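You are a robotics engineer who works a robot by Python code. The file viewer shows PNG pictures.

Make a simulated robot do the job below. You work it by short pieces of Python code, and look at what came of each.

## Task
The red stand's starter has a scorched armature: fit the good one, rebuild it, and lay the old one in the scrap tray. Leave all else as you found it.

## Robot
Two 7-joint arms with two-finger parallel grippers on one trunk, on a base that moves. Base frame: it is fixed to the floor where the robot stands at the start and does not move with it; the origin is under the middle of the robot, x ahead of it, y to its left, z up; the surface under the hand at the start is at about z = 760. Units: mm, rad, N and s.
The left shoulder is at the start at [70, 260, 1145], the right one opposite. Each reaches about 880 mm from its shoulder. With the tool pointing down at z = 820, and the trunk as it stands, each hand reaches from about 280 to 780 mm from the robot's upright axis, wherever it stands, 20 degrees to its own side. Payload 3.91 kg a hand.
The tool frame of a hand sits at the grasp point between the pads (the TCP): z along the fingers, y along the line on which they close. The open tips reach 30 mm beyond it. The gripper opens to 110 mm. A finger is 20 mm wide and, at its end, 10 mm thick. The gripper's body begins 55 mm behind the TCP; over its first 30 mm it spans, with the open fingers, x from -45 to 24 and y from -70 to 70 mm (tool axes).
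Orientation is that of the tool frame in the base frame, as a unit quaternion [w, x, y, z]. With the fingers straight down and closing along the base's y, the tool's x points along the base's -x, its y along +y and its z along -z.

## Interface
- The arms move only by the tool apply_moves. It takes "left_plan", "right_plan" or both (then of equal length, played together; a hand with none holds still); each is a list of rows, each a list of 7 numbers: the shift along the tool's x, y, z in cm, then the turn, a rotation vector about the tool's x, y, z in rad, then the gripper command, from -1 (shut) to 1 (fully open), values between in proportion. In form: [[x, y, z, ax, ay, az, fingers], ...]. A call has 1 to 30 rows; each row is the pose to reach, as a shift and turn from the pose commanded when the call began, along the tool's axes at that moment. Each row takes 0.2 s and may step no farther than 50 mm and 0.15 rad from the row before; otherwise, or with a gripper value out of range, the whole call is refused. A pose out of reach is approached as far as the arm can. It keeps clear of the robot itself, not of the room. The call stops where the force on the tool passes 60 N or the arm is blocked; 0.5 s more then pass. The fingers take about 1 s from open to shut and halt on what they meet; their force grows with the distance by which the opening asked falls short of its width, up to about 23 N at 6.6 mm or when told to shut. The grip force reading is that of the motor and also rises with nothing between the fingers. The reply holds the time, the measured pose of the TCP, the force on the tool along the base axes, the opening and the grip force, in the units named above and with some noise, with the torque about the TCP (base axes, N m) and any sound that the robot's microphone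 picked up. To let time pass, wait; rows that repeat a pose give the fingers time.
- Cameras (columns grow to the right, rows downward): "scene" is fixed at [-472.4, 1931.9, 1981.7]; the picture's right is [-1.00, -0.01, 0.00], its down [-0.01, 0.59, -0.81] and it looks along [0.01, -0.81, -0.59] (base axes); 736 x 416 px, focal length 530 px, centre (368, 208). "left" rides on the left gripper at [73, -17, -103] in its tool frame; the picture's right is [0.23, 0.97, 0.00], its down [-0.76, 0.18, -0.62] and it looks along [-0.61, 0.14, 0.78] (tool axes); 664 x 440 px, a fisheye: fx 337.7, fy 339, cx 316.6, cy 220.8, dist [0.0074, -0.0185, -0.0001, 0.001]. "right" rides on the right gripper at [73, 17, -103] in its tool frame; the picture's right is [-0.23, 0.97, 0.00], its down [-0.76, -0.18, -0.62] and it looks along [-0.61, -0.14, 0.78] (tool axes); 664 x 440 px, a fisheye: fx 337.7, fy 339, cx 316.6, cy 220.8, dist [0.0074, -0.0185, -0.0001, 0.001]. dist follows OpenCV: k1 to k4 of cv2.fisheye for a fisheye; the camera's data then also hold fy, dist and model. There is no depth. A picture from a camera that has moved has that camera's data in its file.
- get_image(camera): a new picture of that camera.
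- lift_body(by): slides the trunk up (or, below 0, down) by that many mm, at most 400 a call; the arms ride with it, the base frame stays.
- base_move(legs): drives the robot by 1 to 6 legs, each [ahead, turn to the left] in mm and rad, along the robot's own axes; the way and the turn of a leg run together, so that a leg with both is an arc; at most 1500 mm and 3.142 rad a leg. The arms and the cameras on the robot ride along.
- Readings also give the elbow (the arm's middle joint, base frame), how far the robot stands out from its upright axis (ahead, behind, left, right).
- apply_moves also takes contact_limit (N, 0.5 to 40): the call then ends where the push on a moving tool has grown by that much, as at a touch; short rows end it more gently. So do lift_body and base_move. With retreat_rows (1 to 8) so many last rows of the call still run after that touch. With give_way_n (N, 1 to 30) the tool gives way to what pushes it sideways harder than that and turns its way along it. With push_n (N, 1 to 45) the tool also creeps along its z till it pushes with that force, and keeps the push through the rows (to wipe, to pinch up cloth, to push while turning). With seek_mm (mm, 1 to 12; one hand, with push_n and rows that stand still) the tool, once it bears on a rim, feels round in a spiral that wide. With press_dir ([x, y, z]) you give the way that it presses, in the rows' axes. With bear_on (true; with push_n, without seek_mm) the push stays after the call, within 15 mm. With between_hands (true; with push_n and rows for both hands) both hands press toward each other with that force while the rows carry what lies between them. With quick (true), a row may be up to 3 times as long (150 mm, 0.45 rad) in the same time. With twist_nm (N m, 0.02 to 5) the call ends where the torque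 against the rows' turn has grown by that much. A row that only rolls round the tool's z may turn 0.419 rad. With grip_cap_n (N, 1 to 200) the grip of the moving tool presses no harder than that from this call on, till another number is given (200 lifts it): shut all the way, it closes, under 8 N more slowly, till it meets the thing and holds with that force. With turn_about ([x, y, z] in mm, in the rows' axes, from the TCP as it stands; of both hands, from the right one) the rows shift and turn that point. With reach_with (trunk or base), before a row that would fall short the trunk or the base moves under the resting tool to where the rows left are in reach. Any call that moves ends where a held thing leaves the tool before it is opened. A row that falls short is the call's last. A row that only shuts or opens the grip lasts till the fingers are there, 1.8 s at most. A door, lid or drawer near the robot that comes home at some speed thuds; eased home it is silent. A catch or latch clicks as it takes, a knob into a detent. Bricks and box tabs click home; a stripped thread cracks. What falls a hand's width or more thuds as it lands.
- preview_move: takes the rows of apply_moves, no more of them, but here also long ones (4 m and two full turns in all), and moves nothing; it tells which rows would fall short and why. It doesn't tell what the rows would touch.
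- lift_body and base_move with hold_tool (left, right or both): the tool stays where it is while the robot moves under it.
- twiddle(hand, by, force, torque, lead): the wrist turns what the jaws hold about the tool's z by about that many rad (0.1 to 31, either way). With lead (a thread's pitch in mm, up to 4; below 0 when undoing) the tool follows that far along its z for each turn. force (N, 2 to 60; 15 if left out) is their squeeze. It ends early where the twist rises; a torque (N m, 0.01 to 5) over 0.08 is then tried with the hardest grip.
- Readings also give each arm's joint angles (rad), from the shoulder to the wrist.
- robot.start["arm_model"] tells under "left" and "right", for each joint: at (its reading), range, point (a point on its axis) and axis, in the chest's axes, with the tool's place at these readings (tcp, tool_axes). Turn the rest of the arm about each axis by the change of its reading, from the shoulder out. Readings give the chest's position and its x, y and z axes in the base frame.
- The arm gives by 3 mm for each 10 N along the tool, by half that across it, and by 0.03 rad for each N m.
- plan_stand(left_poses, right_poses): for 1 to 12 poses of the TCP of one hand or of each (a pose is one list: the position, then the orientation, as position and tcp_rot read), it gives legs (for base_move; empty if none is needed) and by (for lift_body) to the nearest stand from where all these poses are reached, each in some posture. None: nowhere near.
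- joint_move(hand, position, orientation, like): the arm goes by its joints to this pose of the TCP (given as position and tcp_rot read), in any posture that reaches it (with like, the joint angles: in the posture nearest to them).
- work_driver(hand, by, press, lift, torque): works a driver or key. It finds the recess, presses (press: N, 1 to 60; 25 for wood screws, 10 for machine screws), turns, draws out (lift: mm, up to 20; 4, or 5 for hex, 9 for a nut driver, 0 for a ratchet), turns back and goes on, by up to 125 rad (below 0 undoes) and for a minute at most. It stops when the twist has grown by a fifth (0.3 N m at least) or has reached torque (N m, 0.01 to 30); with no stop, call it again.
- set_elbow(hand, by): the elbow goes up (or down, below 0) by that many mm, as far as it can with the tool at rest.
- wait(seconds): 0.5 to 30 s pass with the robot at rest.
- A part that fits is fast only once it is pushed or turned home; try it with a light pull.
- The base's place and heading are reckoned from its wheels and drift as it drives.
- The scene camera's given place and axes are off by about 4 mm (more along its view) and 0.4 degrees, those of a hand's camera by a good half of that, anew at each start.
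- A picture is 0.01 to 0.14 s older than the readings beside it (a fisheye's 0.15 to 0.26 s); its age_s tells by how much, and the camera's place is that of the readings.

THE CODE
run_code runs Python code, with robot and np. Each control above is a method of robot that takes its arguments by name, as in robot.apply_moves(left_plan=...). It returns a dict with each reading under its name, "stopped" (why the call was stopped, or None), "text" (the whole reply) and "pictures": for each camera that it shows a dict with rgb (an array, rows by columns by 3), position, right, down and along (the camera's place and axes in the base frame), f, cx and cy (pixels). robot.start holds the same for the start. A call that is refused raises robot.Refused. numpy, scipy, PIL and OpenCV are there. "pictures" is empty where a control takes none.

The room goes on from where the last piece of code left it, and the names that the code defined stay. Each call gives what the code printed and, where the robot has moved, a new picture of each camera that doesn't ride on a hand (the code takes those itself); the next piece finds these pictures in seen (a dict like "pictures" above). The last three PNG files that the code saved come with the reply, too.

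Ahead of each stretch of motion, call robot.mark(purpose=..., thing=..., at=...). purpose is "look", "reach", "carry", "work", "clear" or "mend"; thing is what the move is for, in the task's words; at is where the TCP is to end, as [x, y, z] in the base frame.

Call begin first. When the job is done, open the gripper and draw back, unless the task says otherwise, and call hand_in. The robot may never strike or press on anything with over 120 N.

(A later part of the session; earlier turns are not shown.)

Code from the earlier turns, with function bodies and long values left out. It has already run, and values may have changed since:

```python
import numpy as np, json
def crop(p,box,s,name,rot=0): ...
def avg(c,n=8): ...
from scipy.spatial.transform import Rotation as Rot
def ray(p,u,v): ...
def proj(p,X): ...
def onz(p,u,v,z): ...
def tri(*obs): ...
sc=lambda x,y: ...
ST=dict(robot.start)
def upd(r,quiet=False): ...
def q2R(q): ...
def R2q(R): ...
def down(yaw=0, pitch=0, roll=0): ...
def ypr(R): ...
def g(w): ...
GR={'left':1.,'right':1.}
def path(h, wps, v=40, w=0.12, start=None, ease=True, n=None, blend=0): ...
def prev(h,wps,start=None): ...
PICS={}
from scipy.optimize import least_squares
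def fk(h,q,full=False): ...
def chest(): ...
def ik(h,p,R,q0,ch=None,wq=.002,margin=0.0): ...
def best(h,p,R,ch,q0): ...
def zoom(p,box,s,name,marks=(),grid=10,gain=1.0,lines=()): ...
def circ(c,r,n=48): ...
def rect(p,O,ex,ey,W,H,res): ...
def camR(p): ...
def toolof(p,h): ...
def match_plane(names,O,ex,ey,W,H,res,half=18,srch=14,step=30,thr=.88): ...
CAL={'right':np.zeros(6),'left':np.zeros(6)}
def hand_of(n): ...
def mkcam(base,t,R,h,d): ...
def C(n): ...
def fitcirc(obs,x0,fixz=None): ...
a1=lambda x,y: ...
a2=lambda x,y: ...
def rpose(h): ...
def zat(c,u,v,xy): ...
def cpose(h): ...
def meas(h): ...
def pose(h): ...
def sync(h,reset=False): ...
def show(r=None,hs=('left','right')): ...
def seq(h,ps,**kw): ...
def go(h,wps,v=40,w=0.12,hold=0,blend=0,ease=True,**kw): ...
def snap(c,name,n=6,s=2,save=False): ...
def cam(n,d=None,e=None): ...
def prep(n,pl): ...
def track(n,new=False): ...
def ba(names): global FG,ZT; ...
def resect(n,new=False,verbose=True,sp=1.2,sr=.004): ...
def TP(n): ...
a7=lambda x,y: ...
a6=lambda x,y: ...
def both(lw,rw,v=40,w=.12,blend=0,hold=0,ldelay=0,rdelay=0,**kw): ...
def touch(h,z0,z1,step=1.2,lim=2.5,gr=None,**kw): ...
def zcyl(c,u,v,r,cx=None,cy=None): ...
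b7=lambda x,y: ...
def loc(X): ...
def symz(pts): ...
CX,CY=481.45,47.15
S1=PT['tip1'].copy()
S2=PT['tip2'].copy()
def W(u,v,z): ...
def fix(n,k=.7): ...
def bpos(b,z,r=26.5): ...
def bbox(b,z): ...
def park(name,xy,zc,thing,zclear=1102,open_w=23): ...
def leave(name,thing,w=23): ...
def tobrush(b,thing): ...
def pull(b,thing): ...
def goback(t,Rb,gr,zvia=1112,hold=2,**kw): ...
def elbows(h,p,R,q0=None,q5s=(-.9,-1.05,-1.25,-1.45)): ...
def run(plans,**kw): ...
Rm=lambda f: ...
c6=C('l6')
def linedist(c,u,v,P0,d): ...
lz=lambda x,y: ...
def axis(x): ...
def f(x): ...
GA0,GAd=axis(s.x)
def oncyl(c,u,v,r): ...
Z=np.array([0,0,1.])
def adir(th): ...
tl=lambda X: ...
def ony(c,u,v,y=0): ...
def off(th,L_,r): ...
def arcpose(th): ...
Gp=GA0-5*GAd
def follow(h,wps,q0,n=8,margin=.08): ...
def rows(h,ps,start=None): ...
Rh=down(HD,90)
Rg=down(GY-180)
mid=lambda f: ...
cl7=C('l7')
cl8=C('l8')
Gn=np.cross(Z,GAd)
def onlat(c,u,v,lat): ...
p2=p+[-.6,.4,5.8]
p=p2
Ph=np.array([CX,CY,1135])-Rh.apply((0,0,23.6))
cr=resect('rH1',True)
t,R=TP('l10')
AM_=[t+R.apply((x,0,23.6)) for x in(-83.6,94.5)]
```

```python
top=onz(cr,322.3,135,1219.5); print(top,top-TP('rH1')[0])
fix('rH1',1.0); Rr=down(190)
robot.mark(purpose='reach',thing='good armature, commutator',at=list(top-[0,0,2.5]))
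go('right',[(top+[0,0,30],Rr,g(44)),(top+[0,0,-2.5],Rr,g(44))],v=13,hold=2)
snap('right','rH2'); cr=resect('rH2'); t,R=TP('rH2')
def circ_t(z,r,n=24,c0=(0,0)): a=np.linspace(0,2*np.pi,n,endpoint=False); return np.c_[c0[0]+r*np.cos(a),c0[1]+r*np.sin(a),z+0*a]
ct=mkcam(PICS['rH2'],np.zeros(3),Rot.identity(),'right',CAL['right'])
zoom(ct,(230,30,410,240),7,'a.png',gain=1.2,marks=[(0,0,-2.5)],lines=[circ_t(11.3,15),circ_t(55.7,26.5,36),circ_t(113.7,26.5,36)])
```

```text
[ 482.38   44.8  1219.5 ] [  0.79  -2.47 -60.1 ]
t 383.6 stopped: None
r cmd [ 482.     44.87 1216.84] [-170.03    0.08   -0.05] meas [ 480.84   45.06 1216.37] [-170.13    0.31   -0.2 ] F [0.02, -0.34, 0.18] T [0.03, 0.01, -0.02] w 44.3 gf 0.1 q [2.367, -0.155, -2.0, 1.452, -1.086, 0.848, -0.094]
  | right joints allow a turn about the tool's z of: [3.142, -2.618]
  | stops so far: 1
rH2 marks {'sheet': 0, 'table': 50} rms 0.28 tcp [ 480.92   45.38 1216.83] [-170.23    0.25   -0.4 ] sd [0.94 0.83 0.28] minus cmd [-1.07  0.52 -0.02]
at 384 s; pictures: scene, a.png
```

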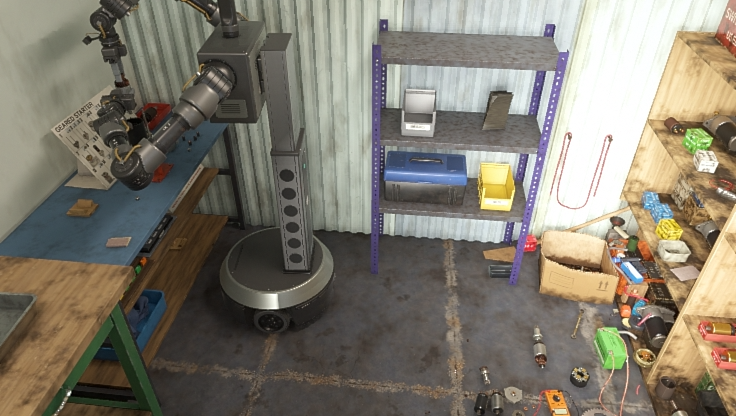

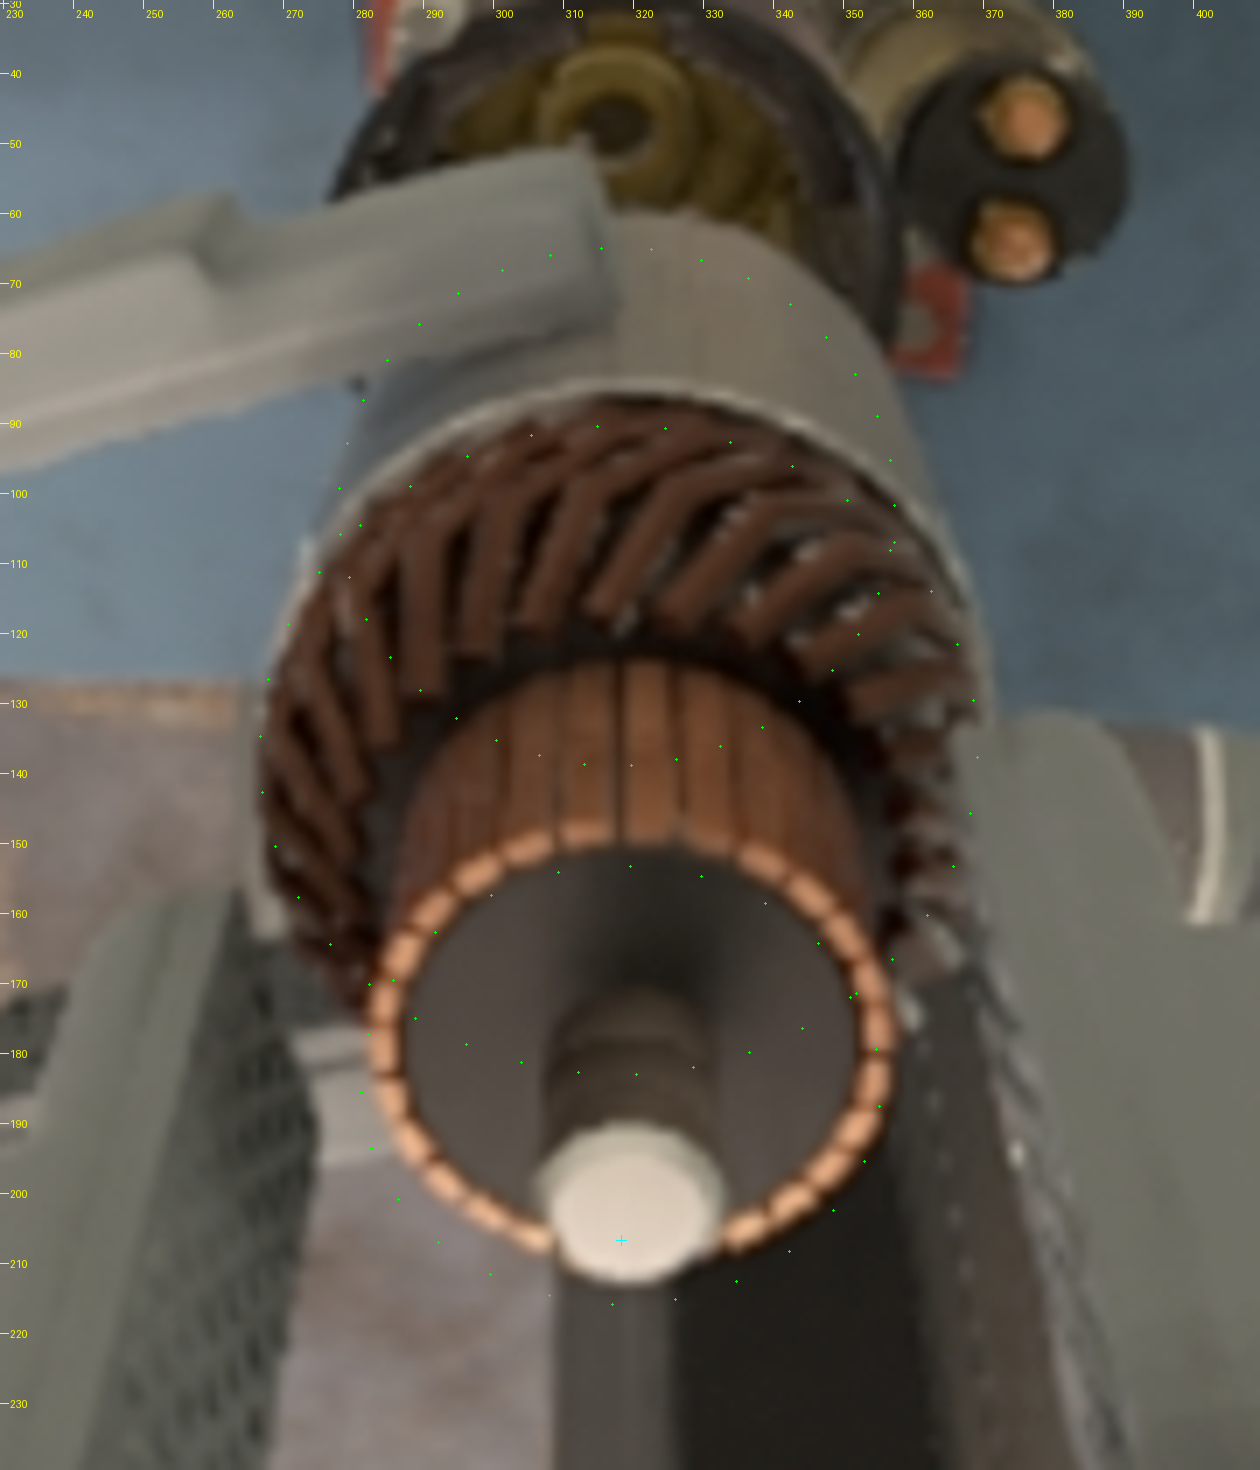

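```python
def fitarm(c,obs,x0=(0,0,-2.5,0,0),rc=26.7,freeR=False):
    def f(x):
        d=np.array([np.tan(np.radians(x[3])),np.tan(np.radians(x[4])),1]); d/=np.linalg.norm(d); res=[]
        for s_,r,pts in obs:
            r=r if r is not None else (x[5] if freeR else rc); Cc=x[:3]+s_*d
            for u,v in pts:
                o,dr=ray(c,u,v); k=((Cc-o)@d)/(dr@d); X=o+k*dr; res+= [(np.linalg.norm(X-Cc)-r)*150/k] if r>0 else list((X-Cc)[:2]*150/k)
        return np.r_[res,(x[2]-x0[2])/5]
    s=least_squares(f,list(x0)+([rc] if freeR else [])); sd=np.sqrt(np.diag(np.linalg.inv(s.jac.T@s.jac)))*.25; print('fit',s.x,'sd',sd,'rms',np.std(s.fun).round(2)); return s.x
z7=lambda *q:[(230+x/7-.5,30+y/7-.5) for x,y in q]
obs=[(0,0,z7((630,1212))),(13.8,15,z7((630,818),(370,1035),(893,1040),(440,885),(820,885),(400,1150),(860,1160),(520,1246),(750,1245))),
     (58.2,None,z7((630,379),(450,432),(300,580),(252,780),(800,412),(950,550),(995,720))),(116.2,None,z7((640,209),(750,232),(850,310)))]
xa=fitarm(ct,obs); fitarm(ct,obs,freeR=True)
print('hand tilt',ypr(R))
```

```text
fit [ 2.97  1.27 -3.55  0.3   0.21] sd [0.27 0.12 0.38 0.19 0.16] rms 0.36
fit [ 2.76  1.22 -3.19  0.2   0.2  26.93] sd [0.32 0.13 0.48 0.21 0.16 0.19] rms 0.35
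hand tilt [-170.23    0.25   -0.4 ]
at 384 s; pictures: none, as the robot has not moved
```

```python
p,R=pose('right'); p2=p+R.apply((2.6,1.2,0))
seq('right',[(p2,R,g(40)),(p2,R,g(36)),(p2,R,-1),(p2,R,-1),(p2,R,-1)],adapt=False); show(None,('left',))
snap('right','rH3'); cr=resect('rH3')
zoom(mkcam(PICS['rH3'],np.zeros(3),Rot.identity(),'right',CAL['right']),(230,30,410,240),7,'a.png',gain=1.2,marks=[(0,0,-3.2)],lines=[circ_t(10.6,15),circ_t(55,26.9,36),circ_t(113,26.9,36)])
```

```text
t 385.1 stopped: None
r cmd [ 484.76   44.13 1216.84] [-170.03    0.08   -0.05] meas [ 484.09   45.4  1215.87] [-170.09    0.51   -0.45] F [-0.01, 0.43, 0.55] T [0.02, 0.01, 0.01] w 29.7 gf 22.4 q [2.365, -0.159, -2.009, 1.438, -1.086, 0.857, -0.108]
  | right joints allow a turn about the tool's z of: [3.142, -2.443]
  | stops so far: 1
l cmd [ 477.96   70.21 1135.38] [-176.67   89.96   96.68] meas [ 479.38   68.3  1135.03] [-57.69  89.84 -22.38] F [-0.3, -1.2, -9.6] T [0.25, 0.05, 0.03] w 53.6 gf 23.1 q [0.834, 0.794, -0.888, 2.128, -0.422, 0.161, 1.206]
rH3 marks {'sheet': 0, 'table': 55} rms 0.26 tcp [ 484.01   44.71 1216.17] [-170.17    0.36   -0.41] sd [0.9  0.79 0.28] minus cmd [-0.76  0.57 -0.67]
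at 385 s; pictures: scene, a.png
```

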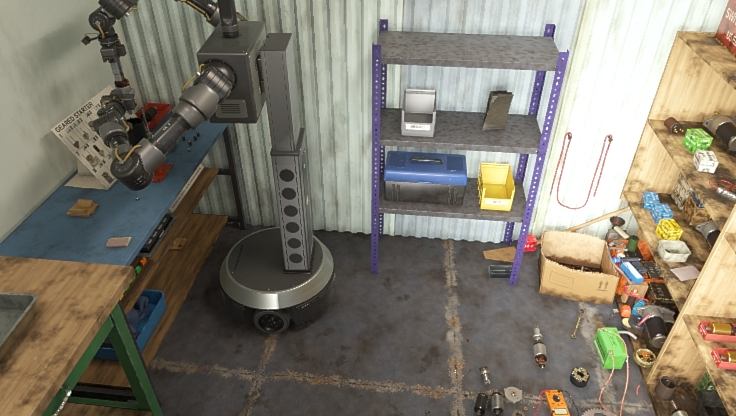

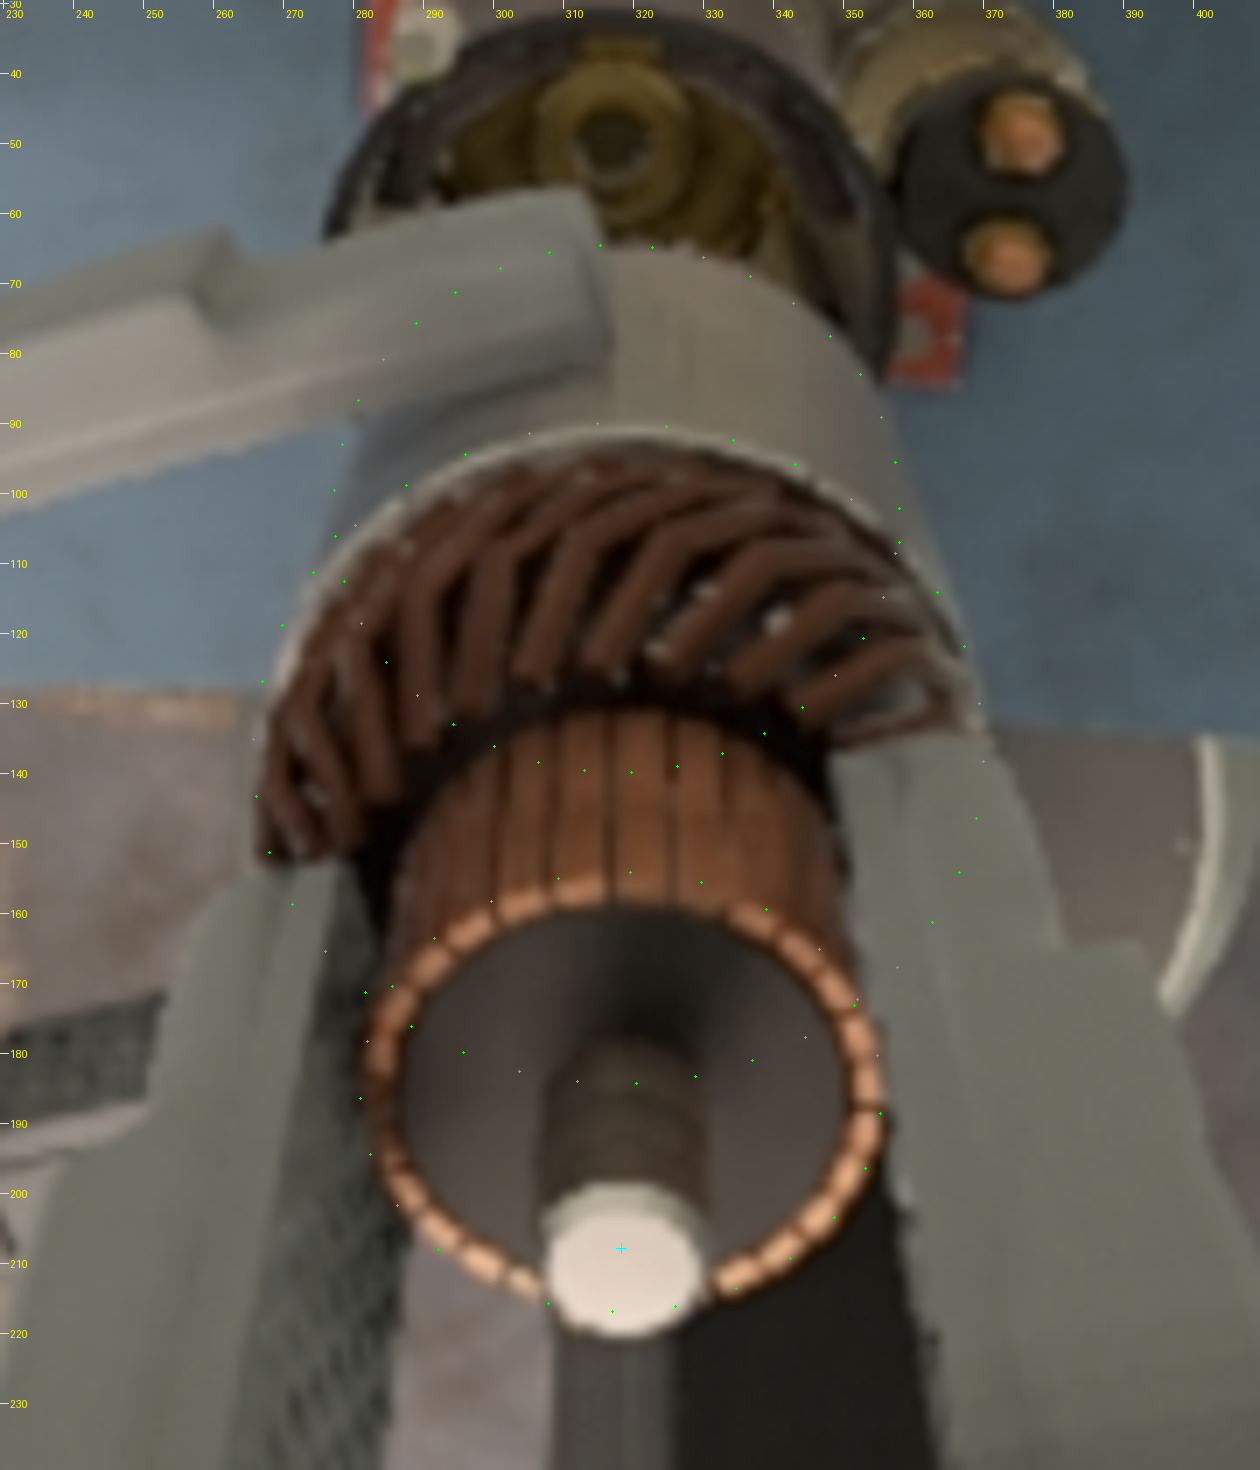

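```python
robot.mark(purpose='clear',thing='good armature, left hand lets go',at=list(np.array([CX,CY,1045])-Rh.apply((0,0,135))))
p,R=pose('left'); zt=R.apply((0,0,1)); PL2=np.array([CX,CY,1045])-Rh.apply((0,0,135))
ps=[(p,R,g(70)),(p,R,g(76))]; GR['left']=g(76)
ps+=path('left',[(p-55*zt,R),(PL2,Rh)],v=25,blend=.8); ps+=[ps[-1]]*2
run({'left':ps}); show(None,('right',)); print(ST['left_elbow'])
snap('left','l11'); cl=resect('l11',True); snap('right','rH4'); cr=resect('rH4')
t,R=TP('rH4')
zoom(cl,(180,0,480,290),4,'b.png',gain=1.2,marks=[S1,S2,t+R.apply((0,0,174.6)),(CX,CY,1007.5)])
zoom(mkcam(PICS['rH4'],np.zeros(3),Rot.identity(),'right',CAL['right']),(230,30,410,240),7,'a.png',gain=1.2,marks=[(0,0,-3.2)],lines=[circ_t(10.6,15),circ_t(55,26.9,36),circ_t(113,26.9,36)])
```

```text
t 388.1 stopped: None
l cmd [ 458.05  179.97 1044.65] [-102.62   89.96   22.6 ] meas [ 458.19  179.6  1043.59] [-102.64   89.84   22.57] F [-0.06, 0.19, 0.04] T [0.01, -0.03, 0.02] w 75.9 gf 0.1 q [0.56, 1.042, -0.866, 2.016, -0.307, 0.517, 0.986]
  | left joints allow a turn about the tool's z of: [4.014, -2.094]
  | stops so far: 1
r cmd [ 484.76   44.13 1216.84] [-170.03    0.08   -0.05] meas [ 482.97   44.96 1212.81] [-170.09    0.48   -0.35] F [-0.3, 0.6, -3.5] T [0.0, -0.02, 0.01] w 29.7 gf 23.4 q [2.361, -0.159, -2.009, 1.44, -1.084, 0.852, -0.106]
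[199.1, 576.4, 1081.3]
l11 marks {'sheet': 50, 'table': 0} rms 0.27 tcp [ 457.2   180.48 1042.41] [-34.69  89.88 -45.33] sd [0.53 0.33 0.65] minus cmd [-0.85  0.51 -2.23]
rH4 marks {'sheet': 0, 'table': 53} rms 0.29 tcp [ 483.89   44.3  1213.96] [-170.18    0.33   -0.37] sd [0.87 0.65 0.28] minus cmd [-0.87  0.17 -2.88]
at 388 s; pictures: scene, b.png, a.png
```

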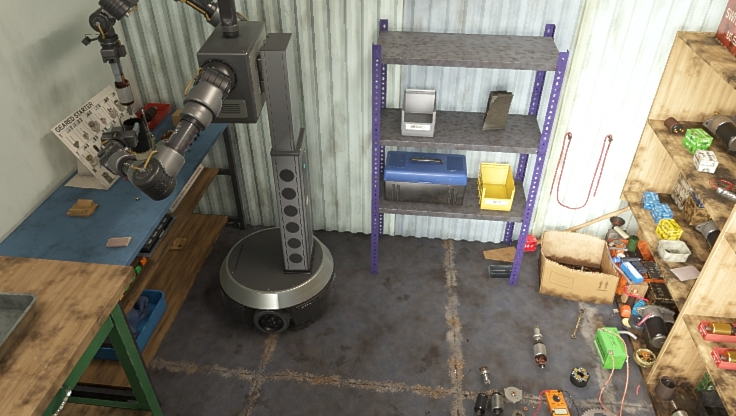

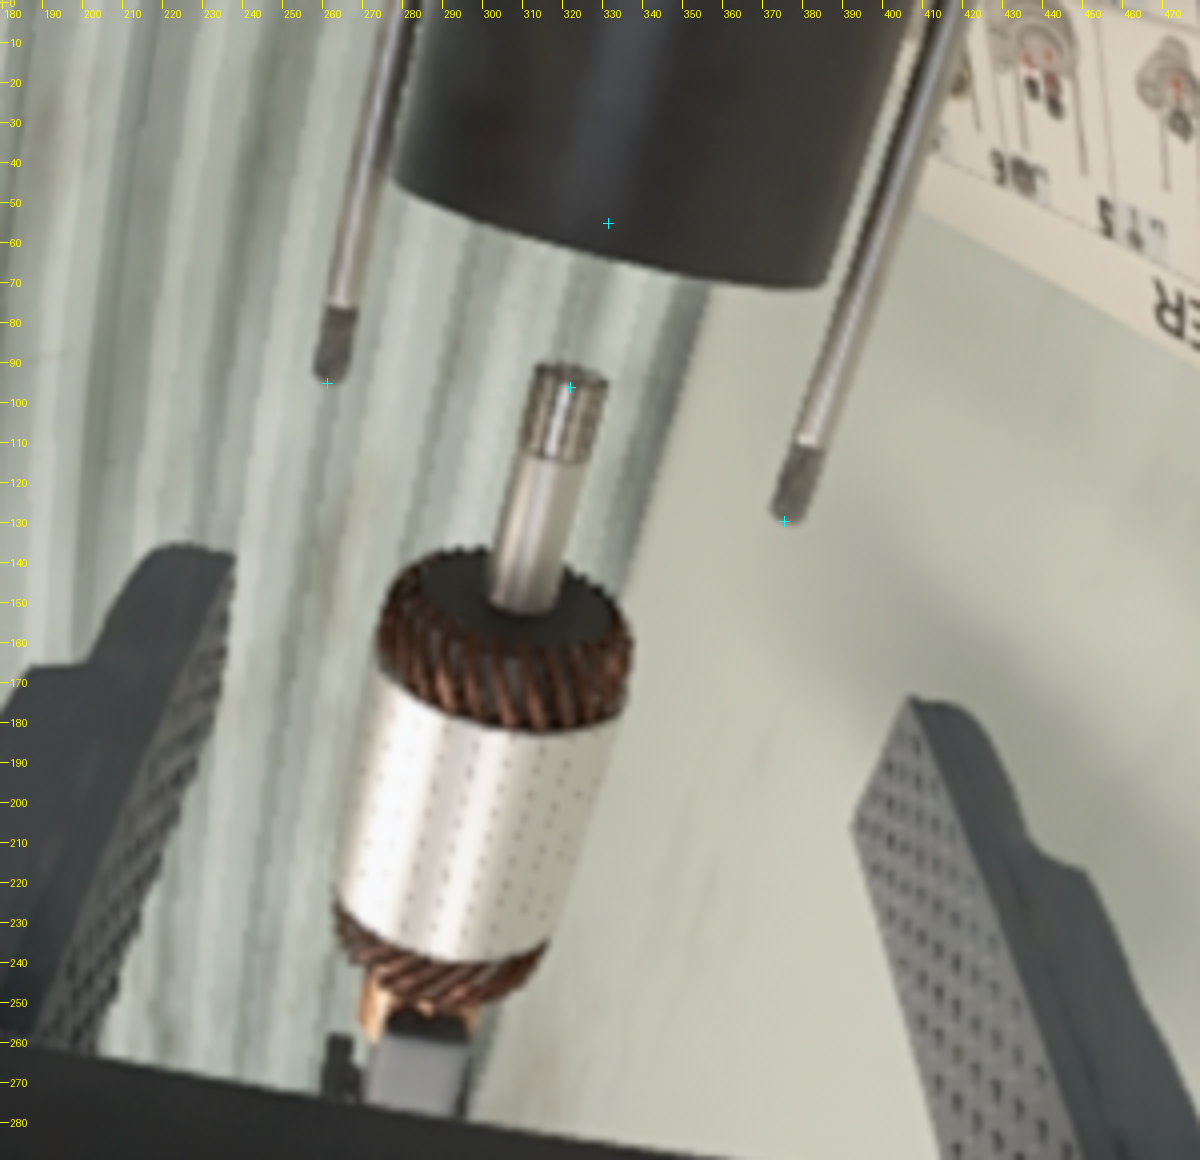

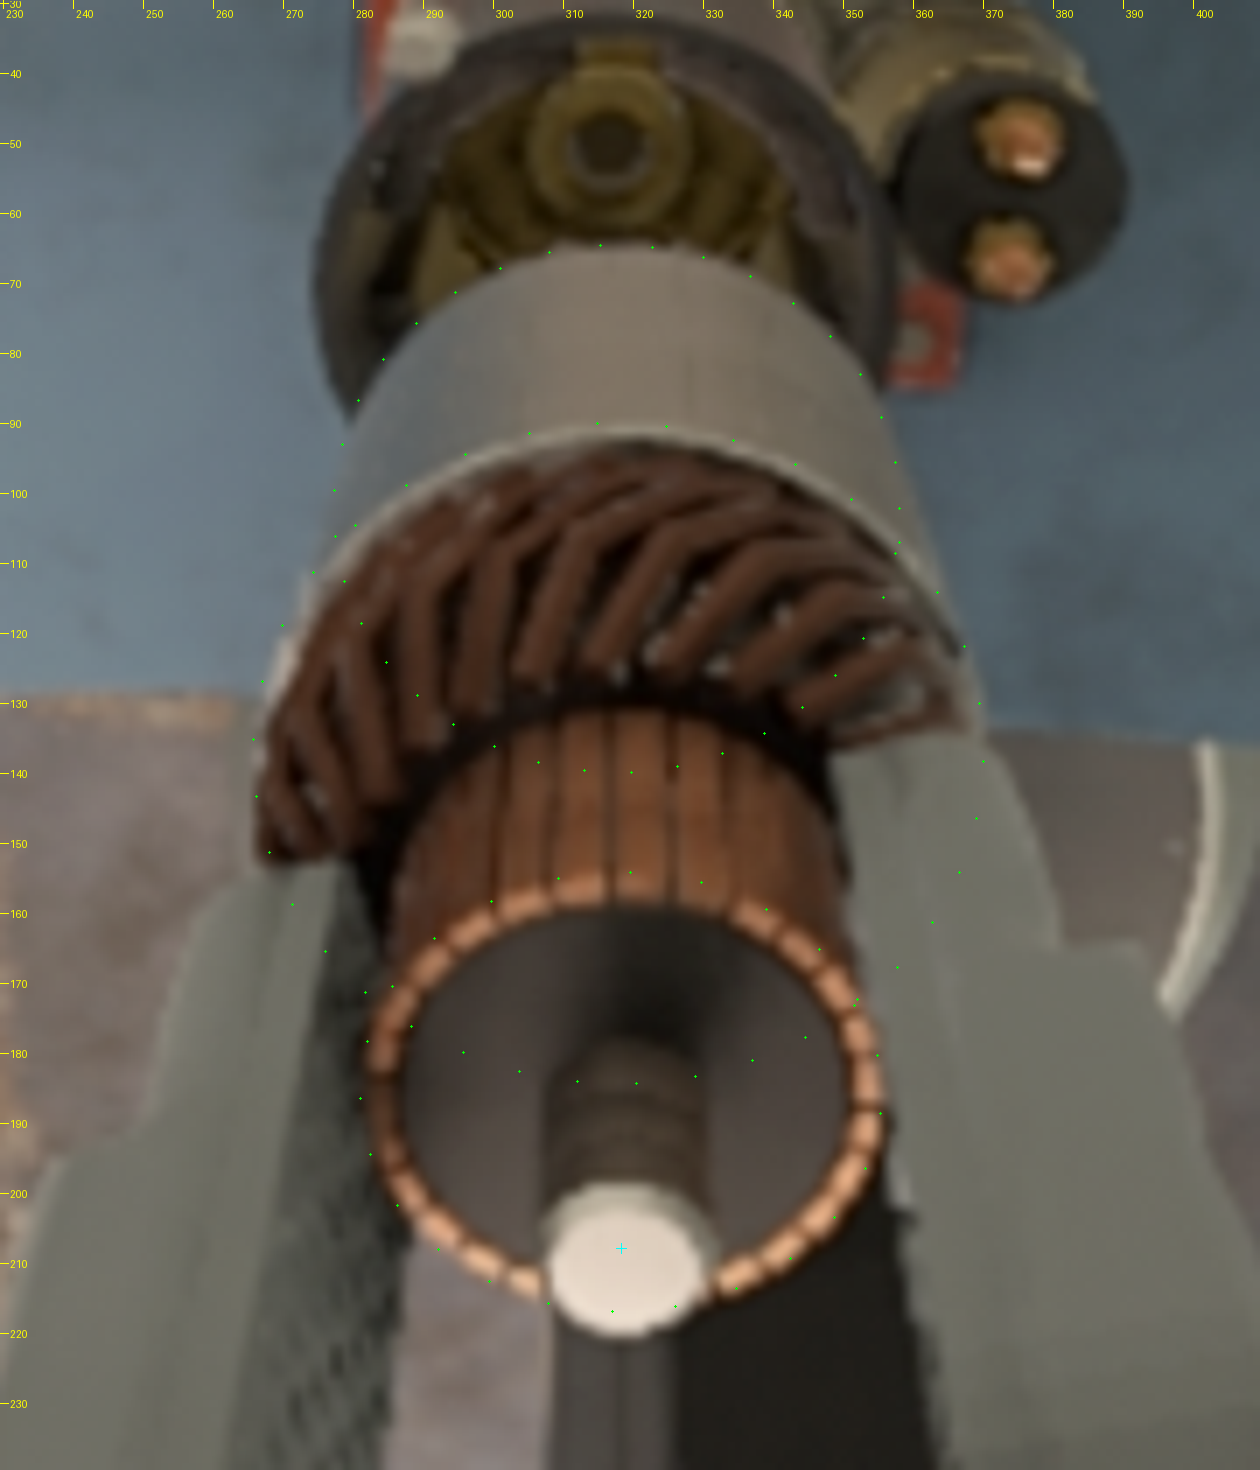

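```python
fix('rH4',1.0)
robot.mark(purpose='carry',thing='good armature, into the housing',at=[CX,CY,1040])
go('right',[((CX,CY,1190),Rr),((CX,CY,1138),Rr)],v=14,hold=2)
snap('left','l12'); cl=resect('l12'); snap('right','rJ1'); cr=resect('rJ1'); t,R=TP('rJ1')
zoom(cl,(230,0,430,230),6,'b.png',gain=1.2,marks=[S1,S2],lines=[circ((CX,CY,1007.5),39),circ((CX,CY,t[2]-113),26.9),circ((CX,CY,t[2]-55),26.9)])
zoom(cr,(240,20,400,170),8,'a.png',gain=1.6,marks=[S1,S2],lines=[circ((CX,CY,1007.5),39),circ((CX,CY,1007.5),35.3),circ((CX,CY,t[2]-113),26.9),circ((CX,CY,t[2]-55),26.9)])
```

```text
t 390.0 stopped: None
r cmd [ 481.8    47.49 1138.03] [-170.03   -0.      0.06] meas [ 482.87   48.51 1138.1 ] [-170.11   -0.02    0.24] F [-0.17, 0.17, -3.45] T [0.0, -0.02, 0.0] w 29.7 gf 23.1 q [2.222, -0.161, -2.004, 1.538, -1.045, 0.658, -0.012]
  | right joints allow a turn about the tool's z of: [3.142, -2.269]
  | stops so far: 1
l12 marks {'sheet': 55, 'table': 0} rms 0.25 tcp [ 457.38  180.16 1042.67] [-51.66  89.86 -28.35] sd [0.53 0.33 0.64] minus cmd [-0.67  0.18 -1.98]
rJ1 marks {'sheet': 0, 'table': 57} rms 0.34 tcp [ 482.34   46.89 1137.98] [-170.19   -0.08    0.19] sd [0.75 0.53 0.23] minus cmd [ 0.53 -0.6  -0.05]
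at 390 s; pictures: scene, b.png, a.png
```

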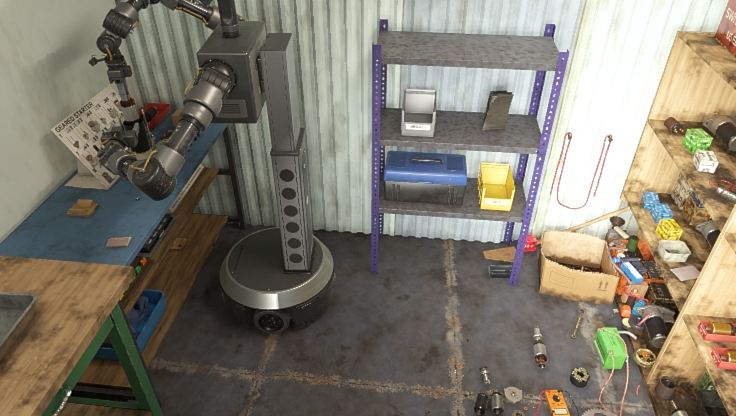

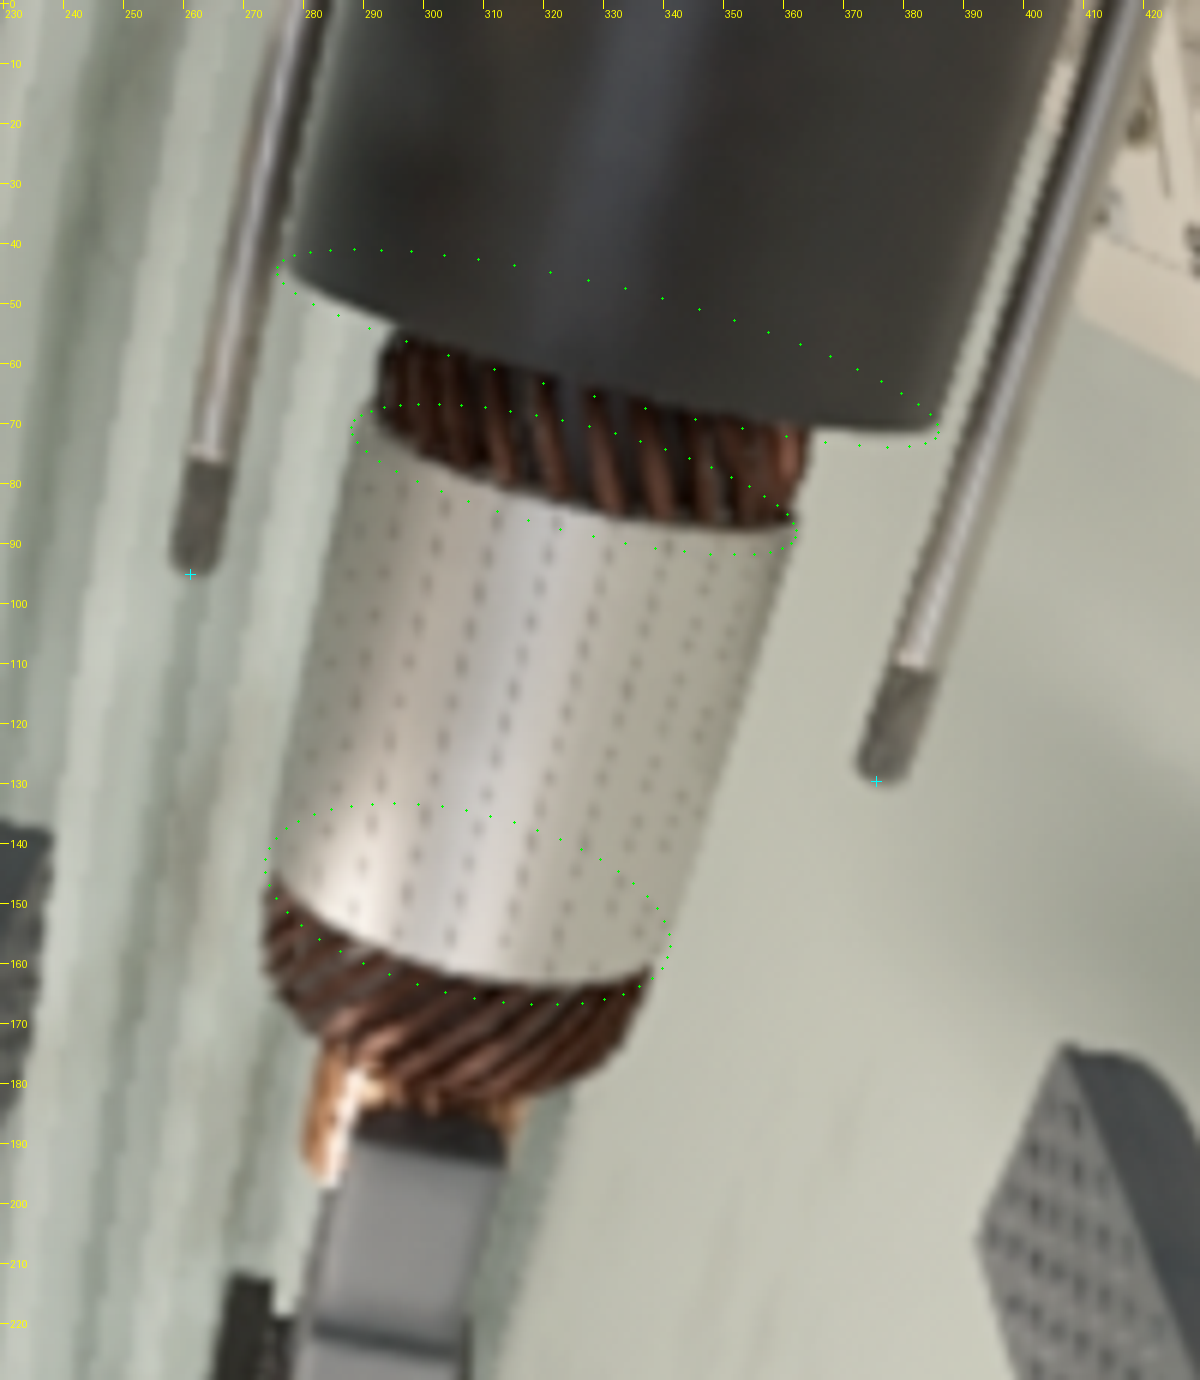

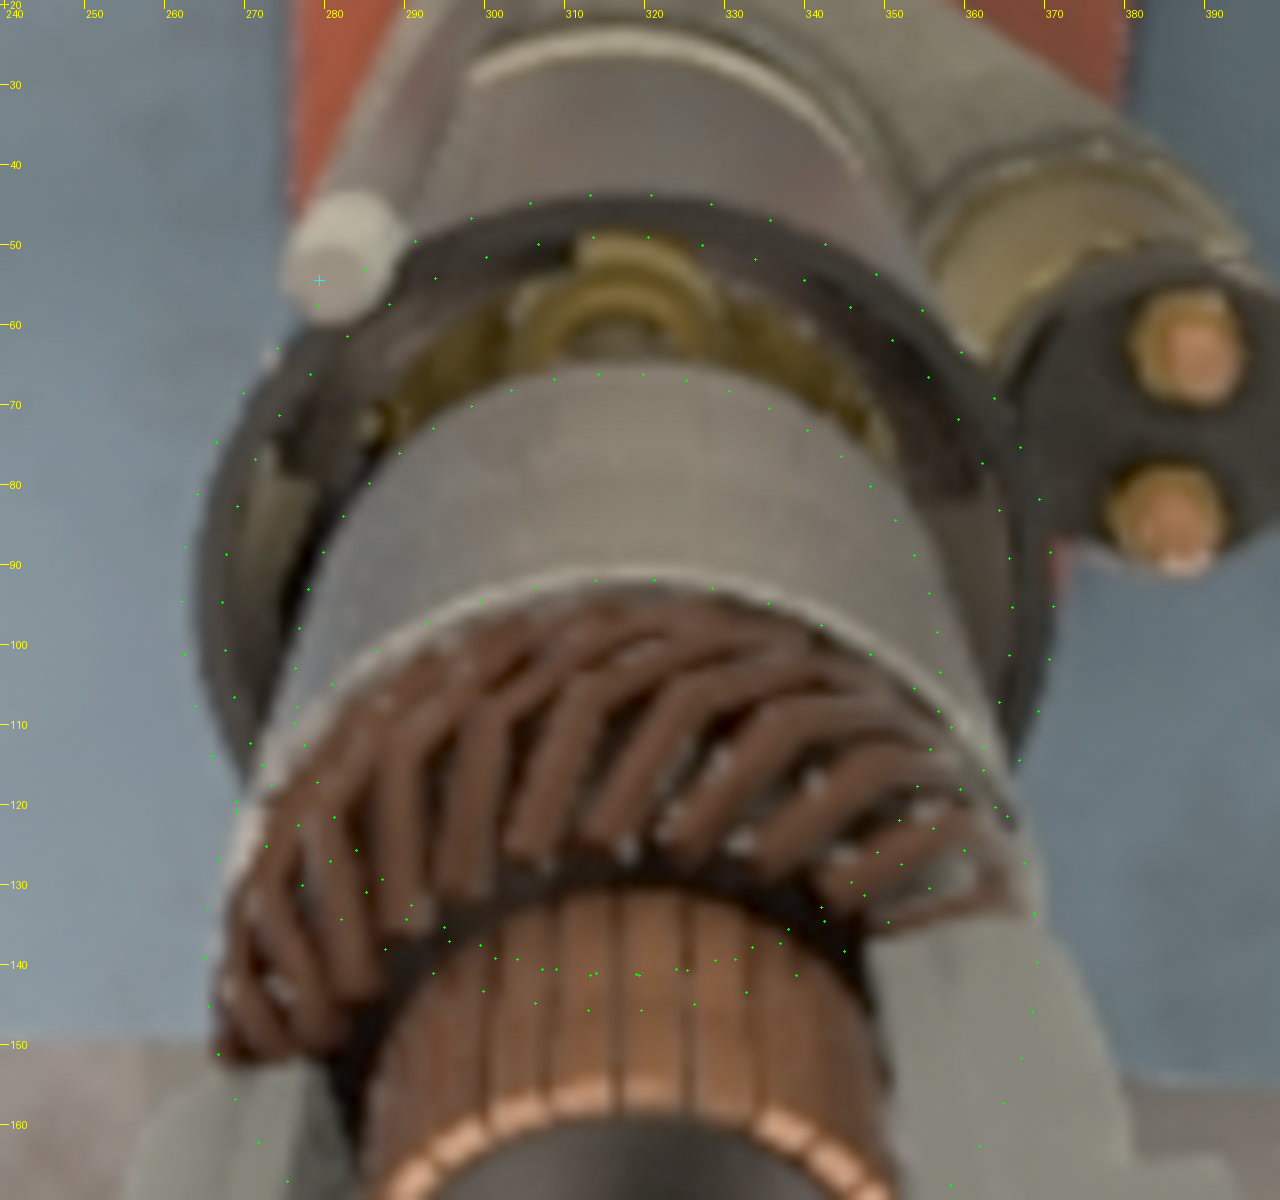

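```python
p,R=pose('right'); p=p+R.apply((-.9,.3,0))
zs=[1136,1132,1127,1122,1117,1112,1108,1105,1102,1099,1096,1092,1088,1084,1080,1077,1074,1071,1068,1065,1062,1059,1056,1054,1052,1050,1048,1046,1044,1042]
r=seq('right',[((p[0],p[1],z),R,-1) for z in zs],contact_limit=5,adapt=False)
snap('left','l13'); cl=C('l13'); snap('right','rJ2'); cr=resect('rJ2'); t,R=TP('rJ2')
zoom(cr,(220,40,420,250),6,'a.png',gain=1.4,marks=[S1,S2,(CX,CY,t[2]+3.2)],lines=[circ((CX,CY,1007.5),39)])
```

```text
t 396.5 stopped: None
r cmd [ 480.97   47.04 1042.  ] [-170.03   -0.      0.06] meas [ 481.34   46.44 1041.06] [-170.18   -0.07    0.29] F [-0.1, 0.2, -3.0] T [0.0, -0.03, -0.01] w 29.7 gf 22.5 q [2.049, -0.183, -2.077, 1.585, -0.97, 0.461, 0.042]
  | right joints allow a turn about the tool's z of: [3.142, -2.269]
  | stops so far: 1
rJ2 marks {'sheet': 0, 'table': 47} rms 0.4 tcp [ 481.35   46.41 1042.21] [-170.21   -0.24    0.22] sd [0.65 0.4  0.24] minus cmd [ 0.38 -0.63  0.21]
at 397 s; pictures: scene, a.png
```

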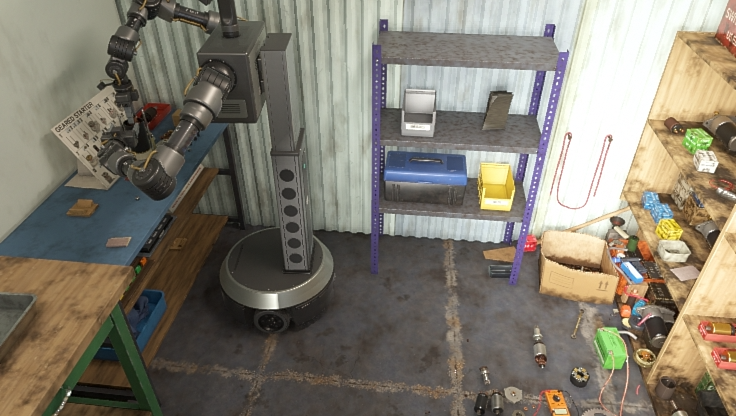

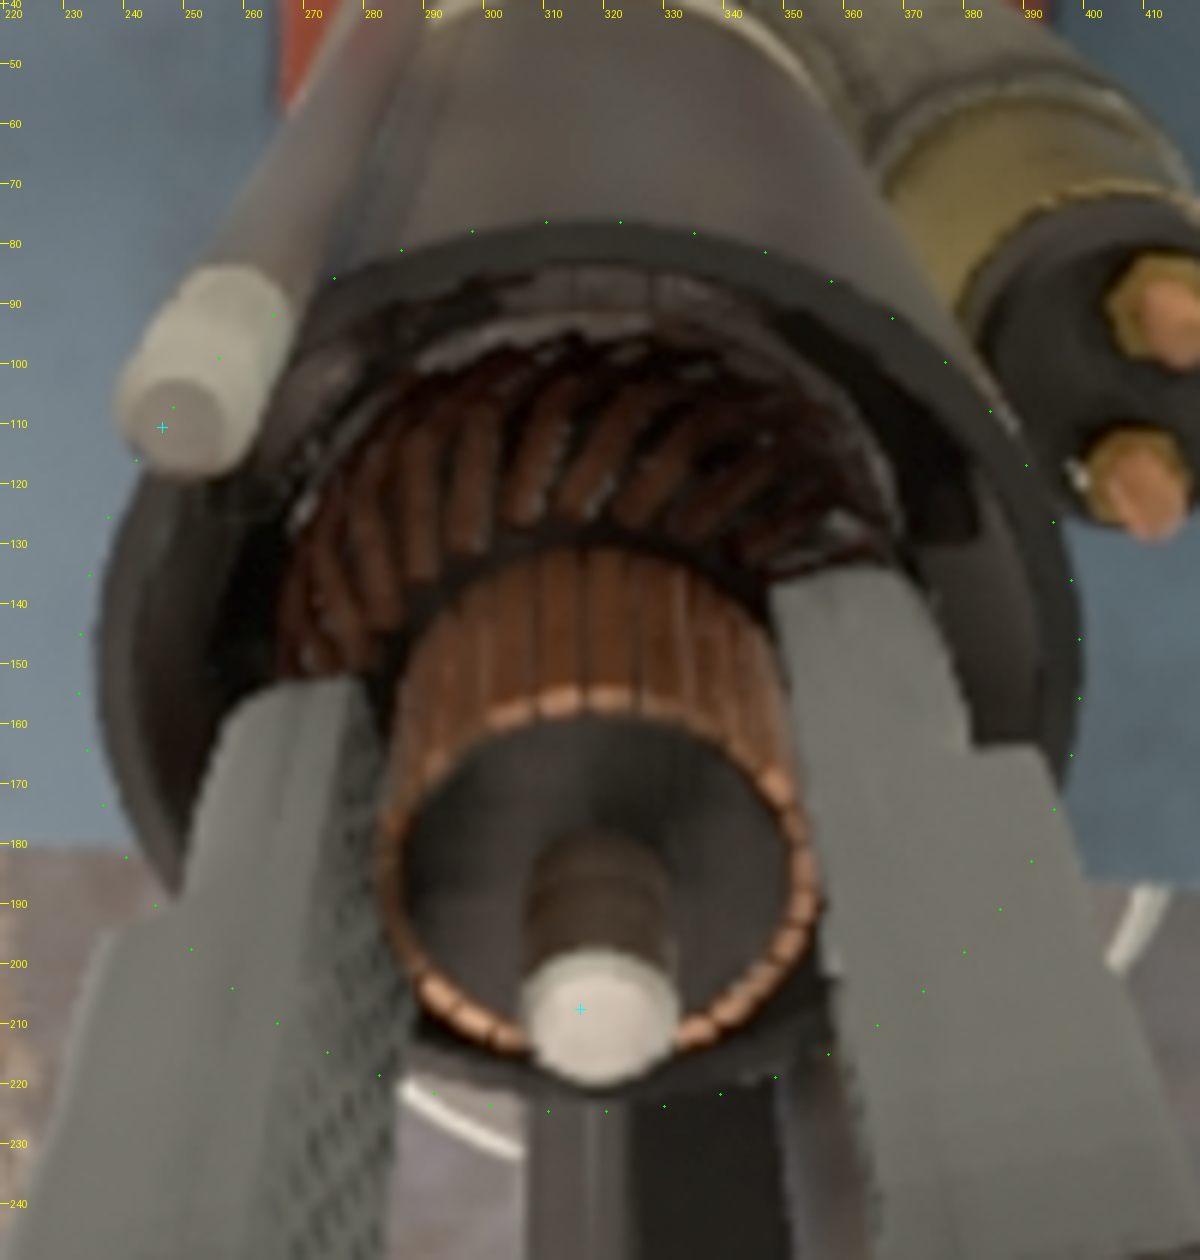

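```python
robot.mark(purpose='work',thing='good armature, pressed home',at=[CX,CY,1039])
p,R=pose('right')
r=seq('right',[((p[0],p[1],z),R,-1) for z in np.arange(1041,1029,-1.)],contact_limit=18,adapt=False)
snap('right','rJ3'); cr=resect('rJ3'); t,R=TP('rJ3')
zoom(cr,(220,40,420,250),6,'a.png',gain=1.4,marks=[S1,S2,(CX,CY,1043)],lines=[circ((CX,CY,1007.5),39)])
print(r['text'])
```

```text
t 399.9 stopped: stopped in row 12 (right hand): the force on the tool changed by as much as was asked; the commanded pose now lies on the row's line, as far along as the tool got
r cmd [ 481.18   47.34 1041.53] [-170.1    -0.1     0.29] meas [ 481.18   47.34 1041.53] [-170.1    -0.1     0.29] F [1.0, -0.9, 0.4] T [0.03, -0.13, 0.01] w 29.7 gf 23.2 q [2.046, -0.183, -2.077, 1.58, -0.974, 0.459, 0.038]
  | right joints allow a turn about the tool's z of: [3.142, -2.269]
  | stops so far: 1
  | stopped in row 12 (right hand): the force on the tool changed by as much as was asked; the commanded pose now lies on the row's line, as far along as the tool got
rJ3 marks {'sheet': 0, 'table': 45} rms 0.39 tcp [ 481.23   46.82 1040.8 ] [-170.24   -0.27    0.23] sd [0.64 0.4  0.25] minus cmd [ 0.05 -0.53 -0.74]
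time: 399.9
left_position: [457.9, 179.2, 1043.5]
left_tcp_rot: [0.542, 0.455, 0.542, -0.454]
left_ft_force: [-0.9, -0.7, 0.5]
left_ft_torque: [-0.03, 0.0, -0.05]
left_grip_width: 75.9
left_gripper_force: 0.0
left_joint angles: [0.562, 1.042, -0.866, 2.016, -0.309, 0.517, 0.986]
left_elbow: [200.3, 575.3, 1086.0]
right_position: [481.8, 47.3, 1042.1]
right_tcp_rot: [0.002, 0.996, 0.086, 0.001]
right_ft_force: [1.0, -0.9, 0.4]
right_ft_torque: [0.03, -0.13, 0.01]
right_grip_width: 29.7
right_gripper_force: 23.2
right_joint angles: [2.046, -0.183, -2.077, 1.58, -0.974, 0.459, 0.038]
right_elbow: [402.0, -163.8, 1405.1]
right joints allow a turn about the tool's z of: [3.142, -2.269]
trunk travel left (down, up): [-761.0, 179.0]
robot x, y, heading: [1.9, 4.4, 0.002]
stands out: [583.0, 284.0, 656.0, 326.0]
chest position: [2.1, -0.0, 1250.0]
chest axes: [[1.0, 0.0, -0.0003], [0.0, 1.0, -0.0003], [0.0003, 0.0003, 1.0]]
stops so far: 1
stopped in row 12 (right hand): the force on the tool changed by as much as was asked; the commanded pose now lies on the row's line, as far along as the tool got
at 400 s; pictures: scene, a.png
```

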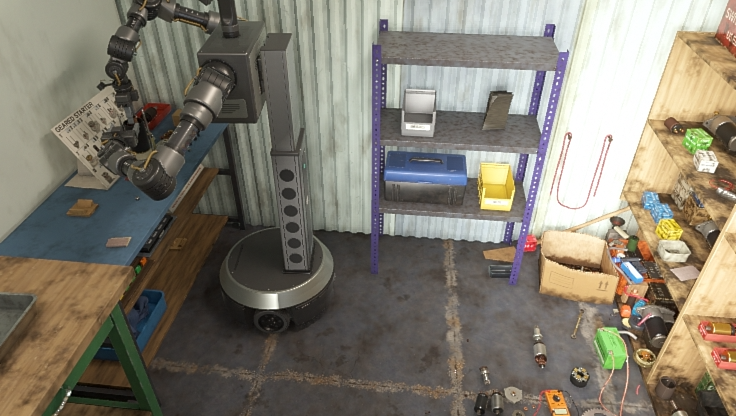

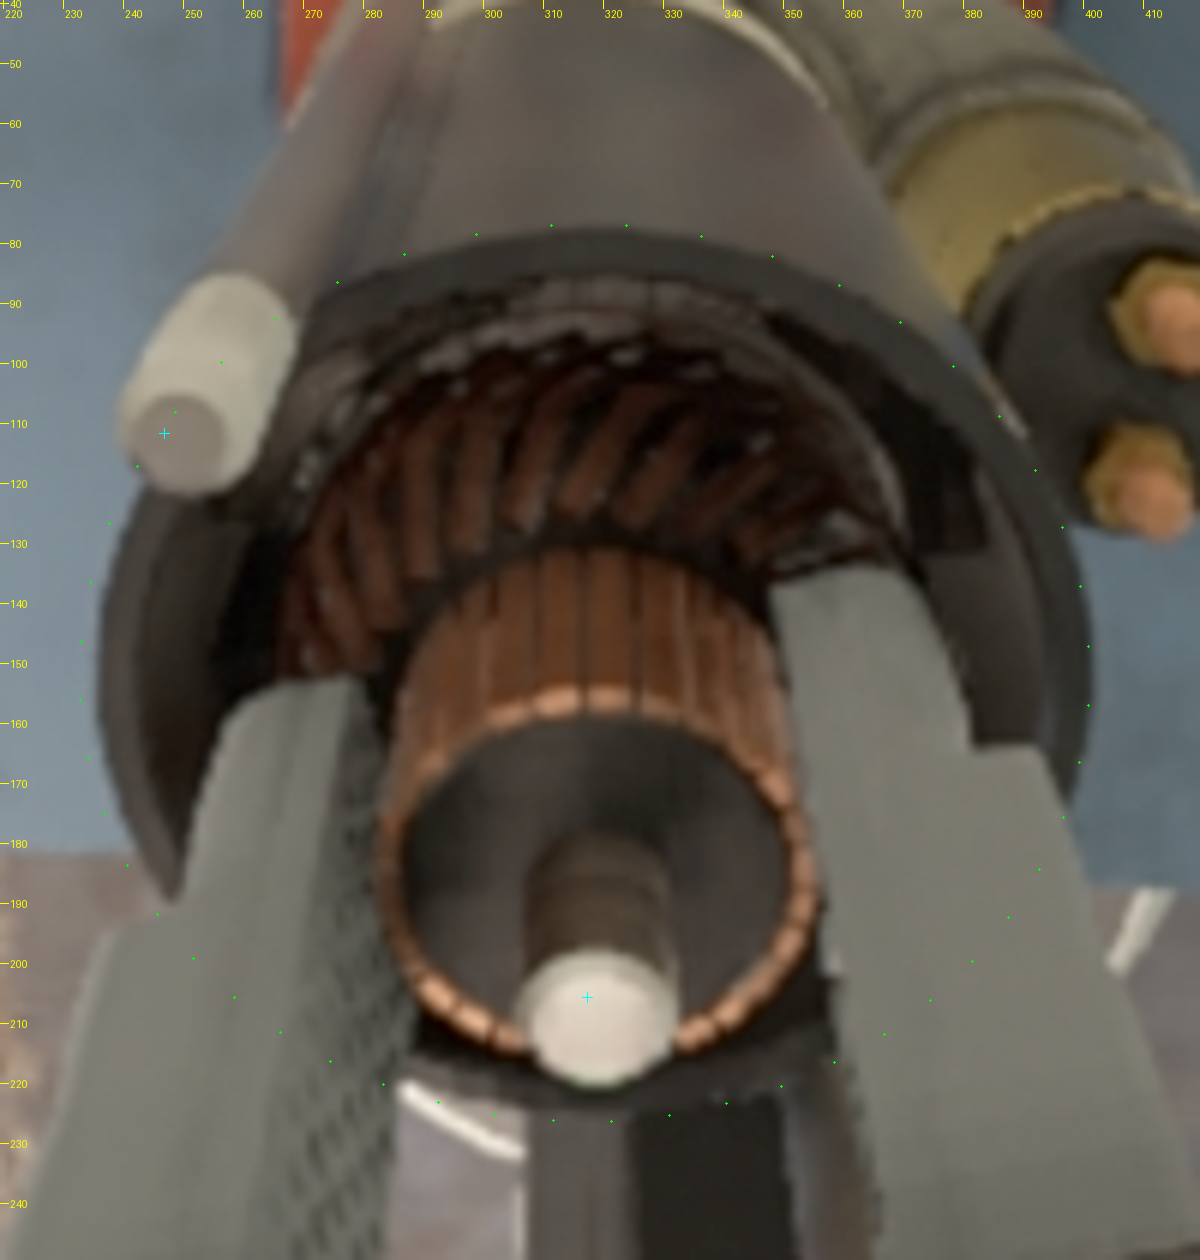

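```python
robot.mark(purpose='clear',thing='good armature',at=[CX,CY,1100])
p,R=pose('right')
seq('right',[(p,R,g(42)),(p,R,g(44))]+[(p+[0,0,z],down(y),g(w_)) for z,y,w_ in((6,190,44),(22,191,44),(45,197,46),(62,203,60),(65,204.15,64),(65,204.15,64),(65,204.15,64))],adapt=False)
snap('left','l14'); cl=resect('l14'); snap('right','rK'); cr=resect('rK')
zoom(cl,(240,30,410,160),8,'b.png',gain=1.2,marks=[S1,S2,(CX,CY,1043)],lines=[circ((CX,CY,1029),15,24),circ((CX,CY,1043),5,16),circ((CX,CY,1007.5),39)])
zoom(cr,(240,25,400,225),7,'a.png',gain=1.4,marks=[S1,S2,(CX,CY,1043)],lines=[circ((CX,CY,1007.5),39),circ((CX,CY,1029),15,24)])
```

```text
t 402.1 stopped: None
r cmd [ 481.18   47.34 1106.53] [-155.85   -0.      0.  ] meas [ 479.86   46.55 1107.39] [-155.55    0.05   -0.01] F [-0.02, 0.09, -0.12] T [0.0, -0.01, 0.0] w 64.1 gf 0.1 q [2.182, -0.162, -2.047, 1.581, -0.974, 0.595, -0.22]
  | right joints allow a turn about the tool's z of: [3.316, -2.094]
  | stops so far: 1
l14 marks {'sheet': 54, 'table': 0} rms 0.23 tcp [ 456.69  179.96 1042.91] [-75.25  89.91  -4.75] sd [0.53 0.33 0.63] minus cmd [-1.36 -0.01 -1.74]
rK marks {'sheet': 15, 'table': 31} rms 0.37 tcp [ 480.48   46.09 1105.76] [-155.68   -0.12   -0.14] sd [0.52 0.38 0.2 ] minus cmd [-0.69 -1.25 -0.77]
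at 402 s; pictures: scene, b.png, a.png
```

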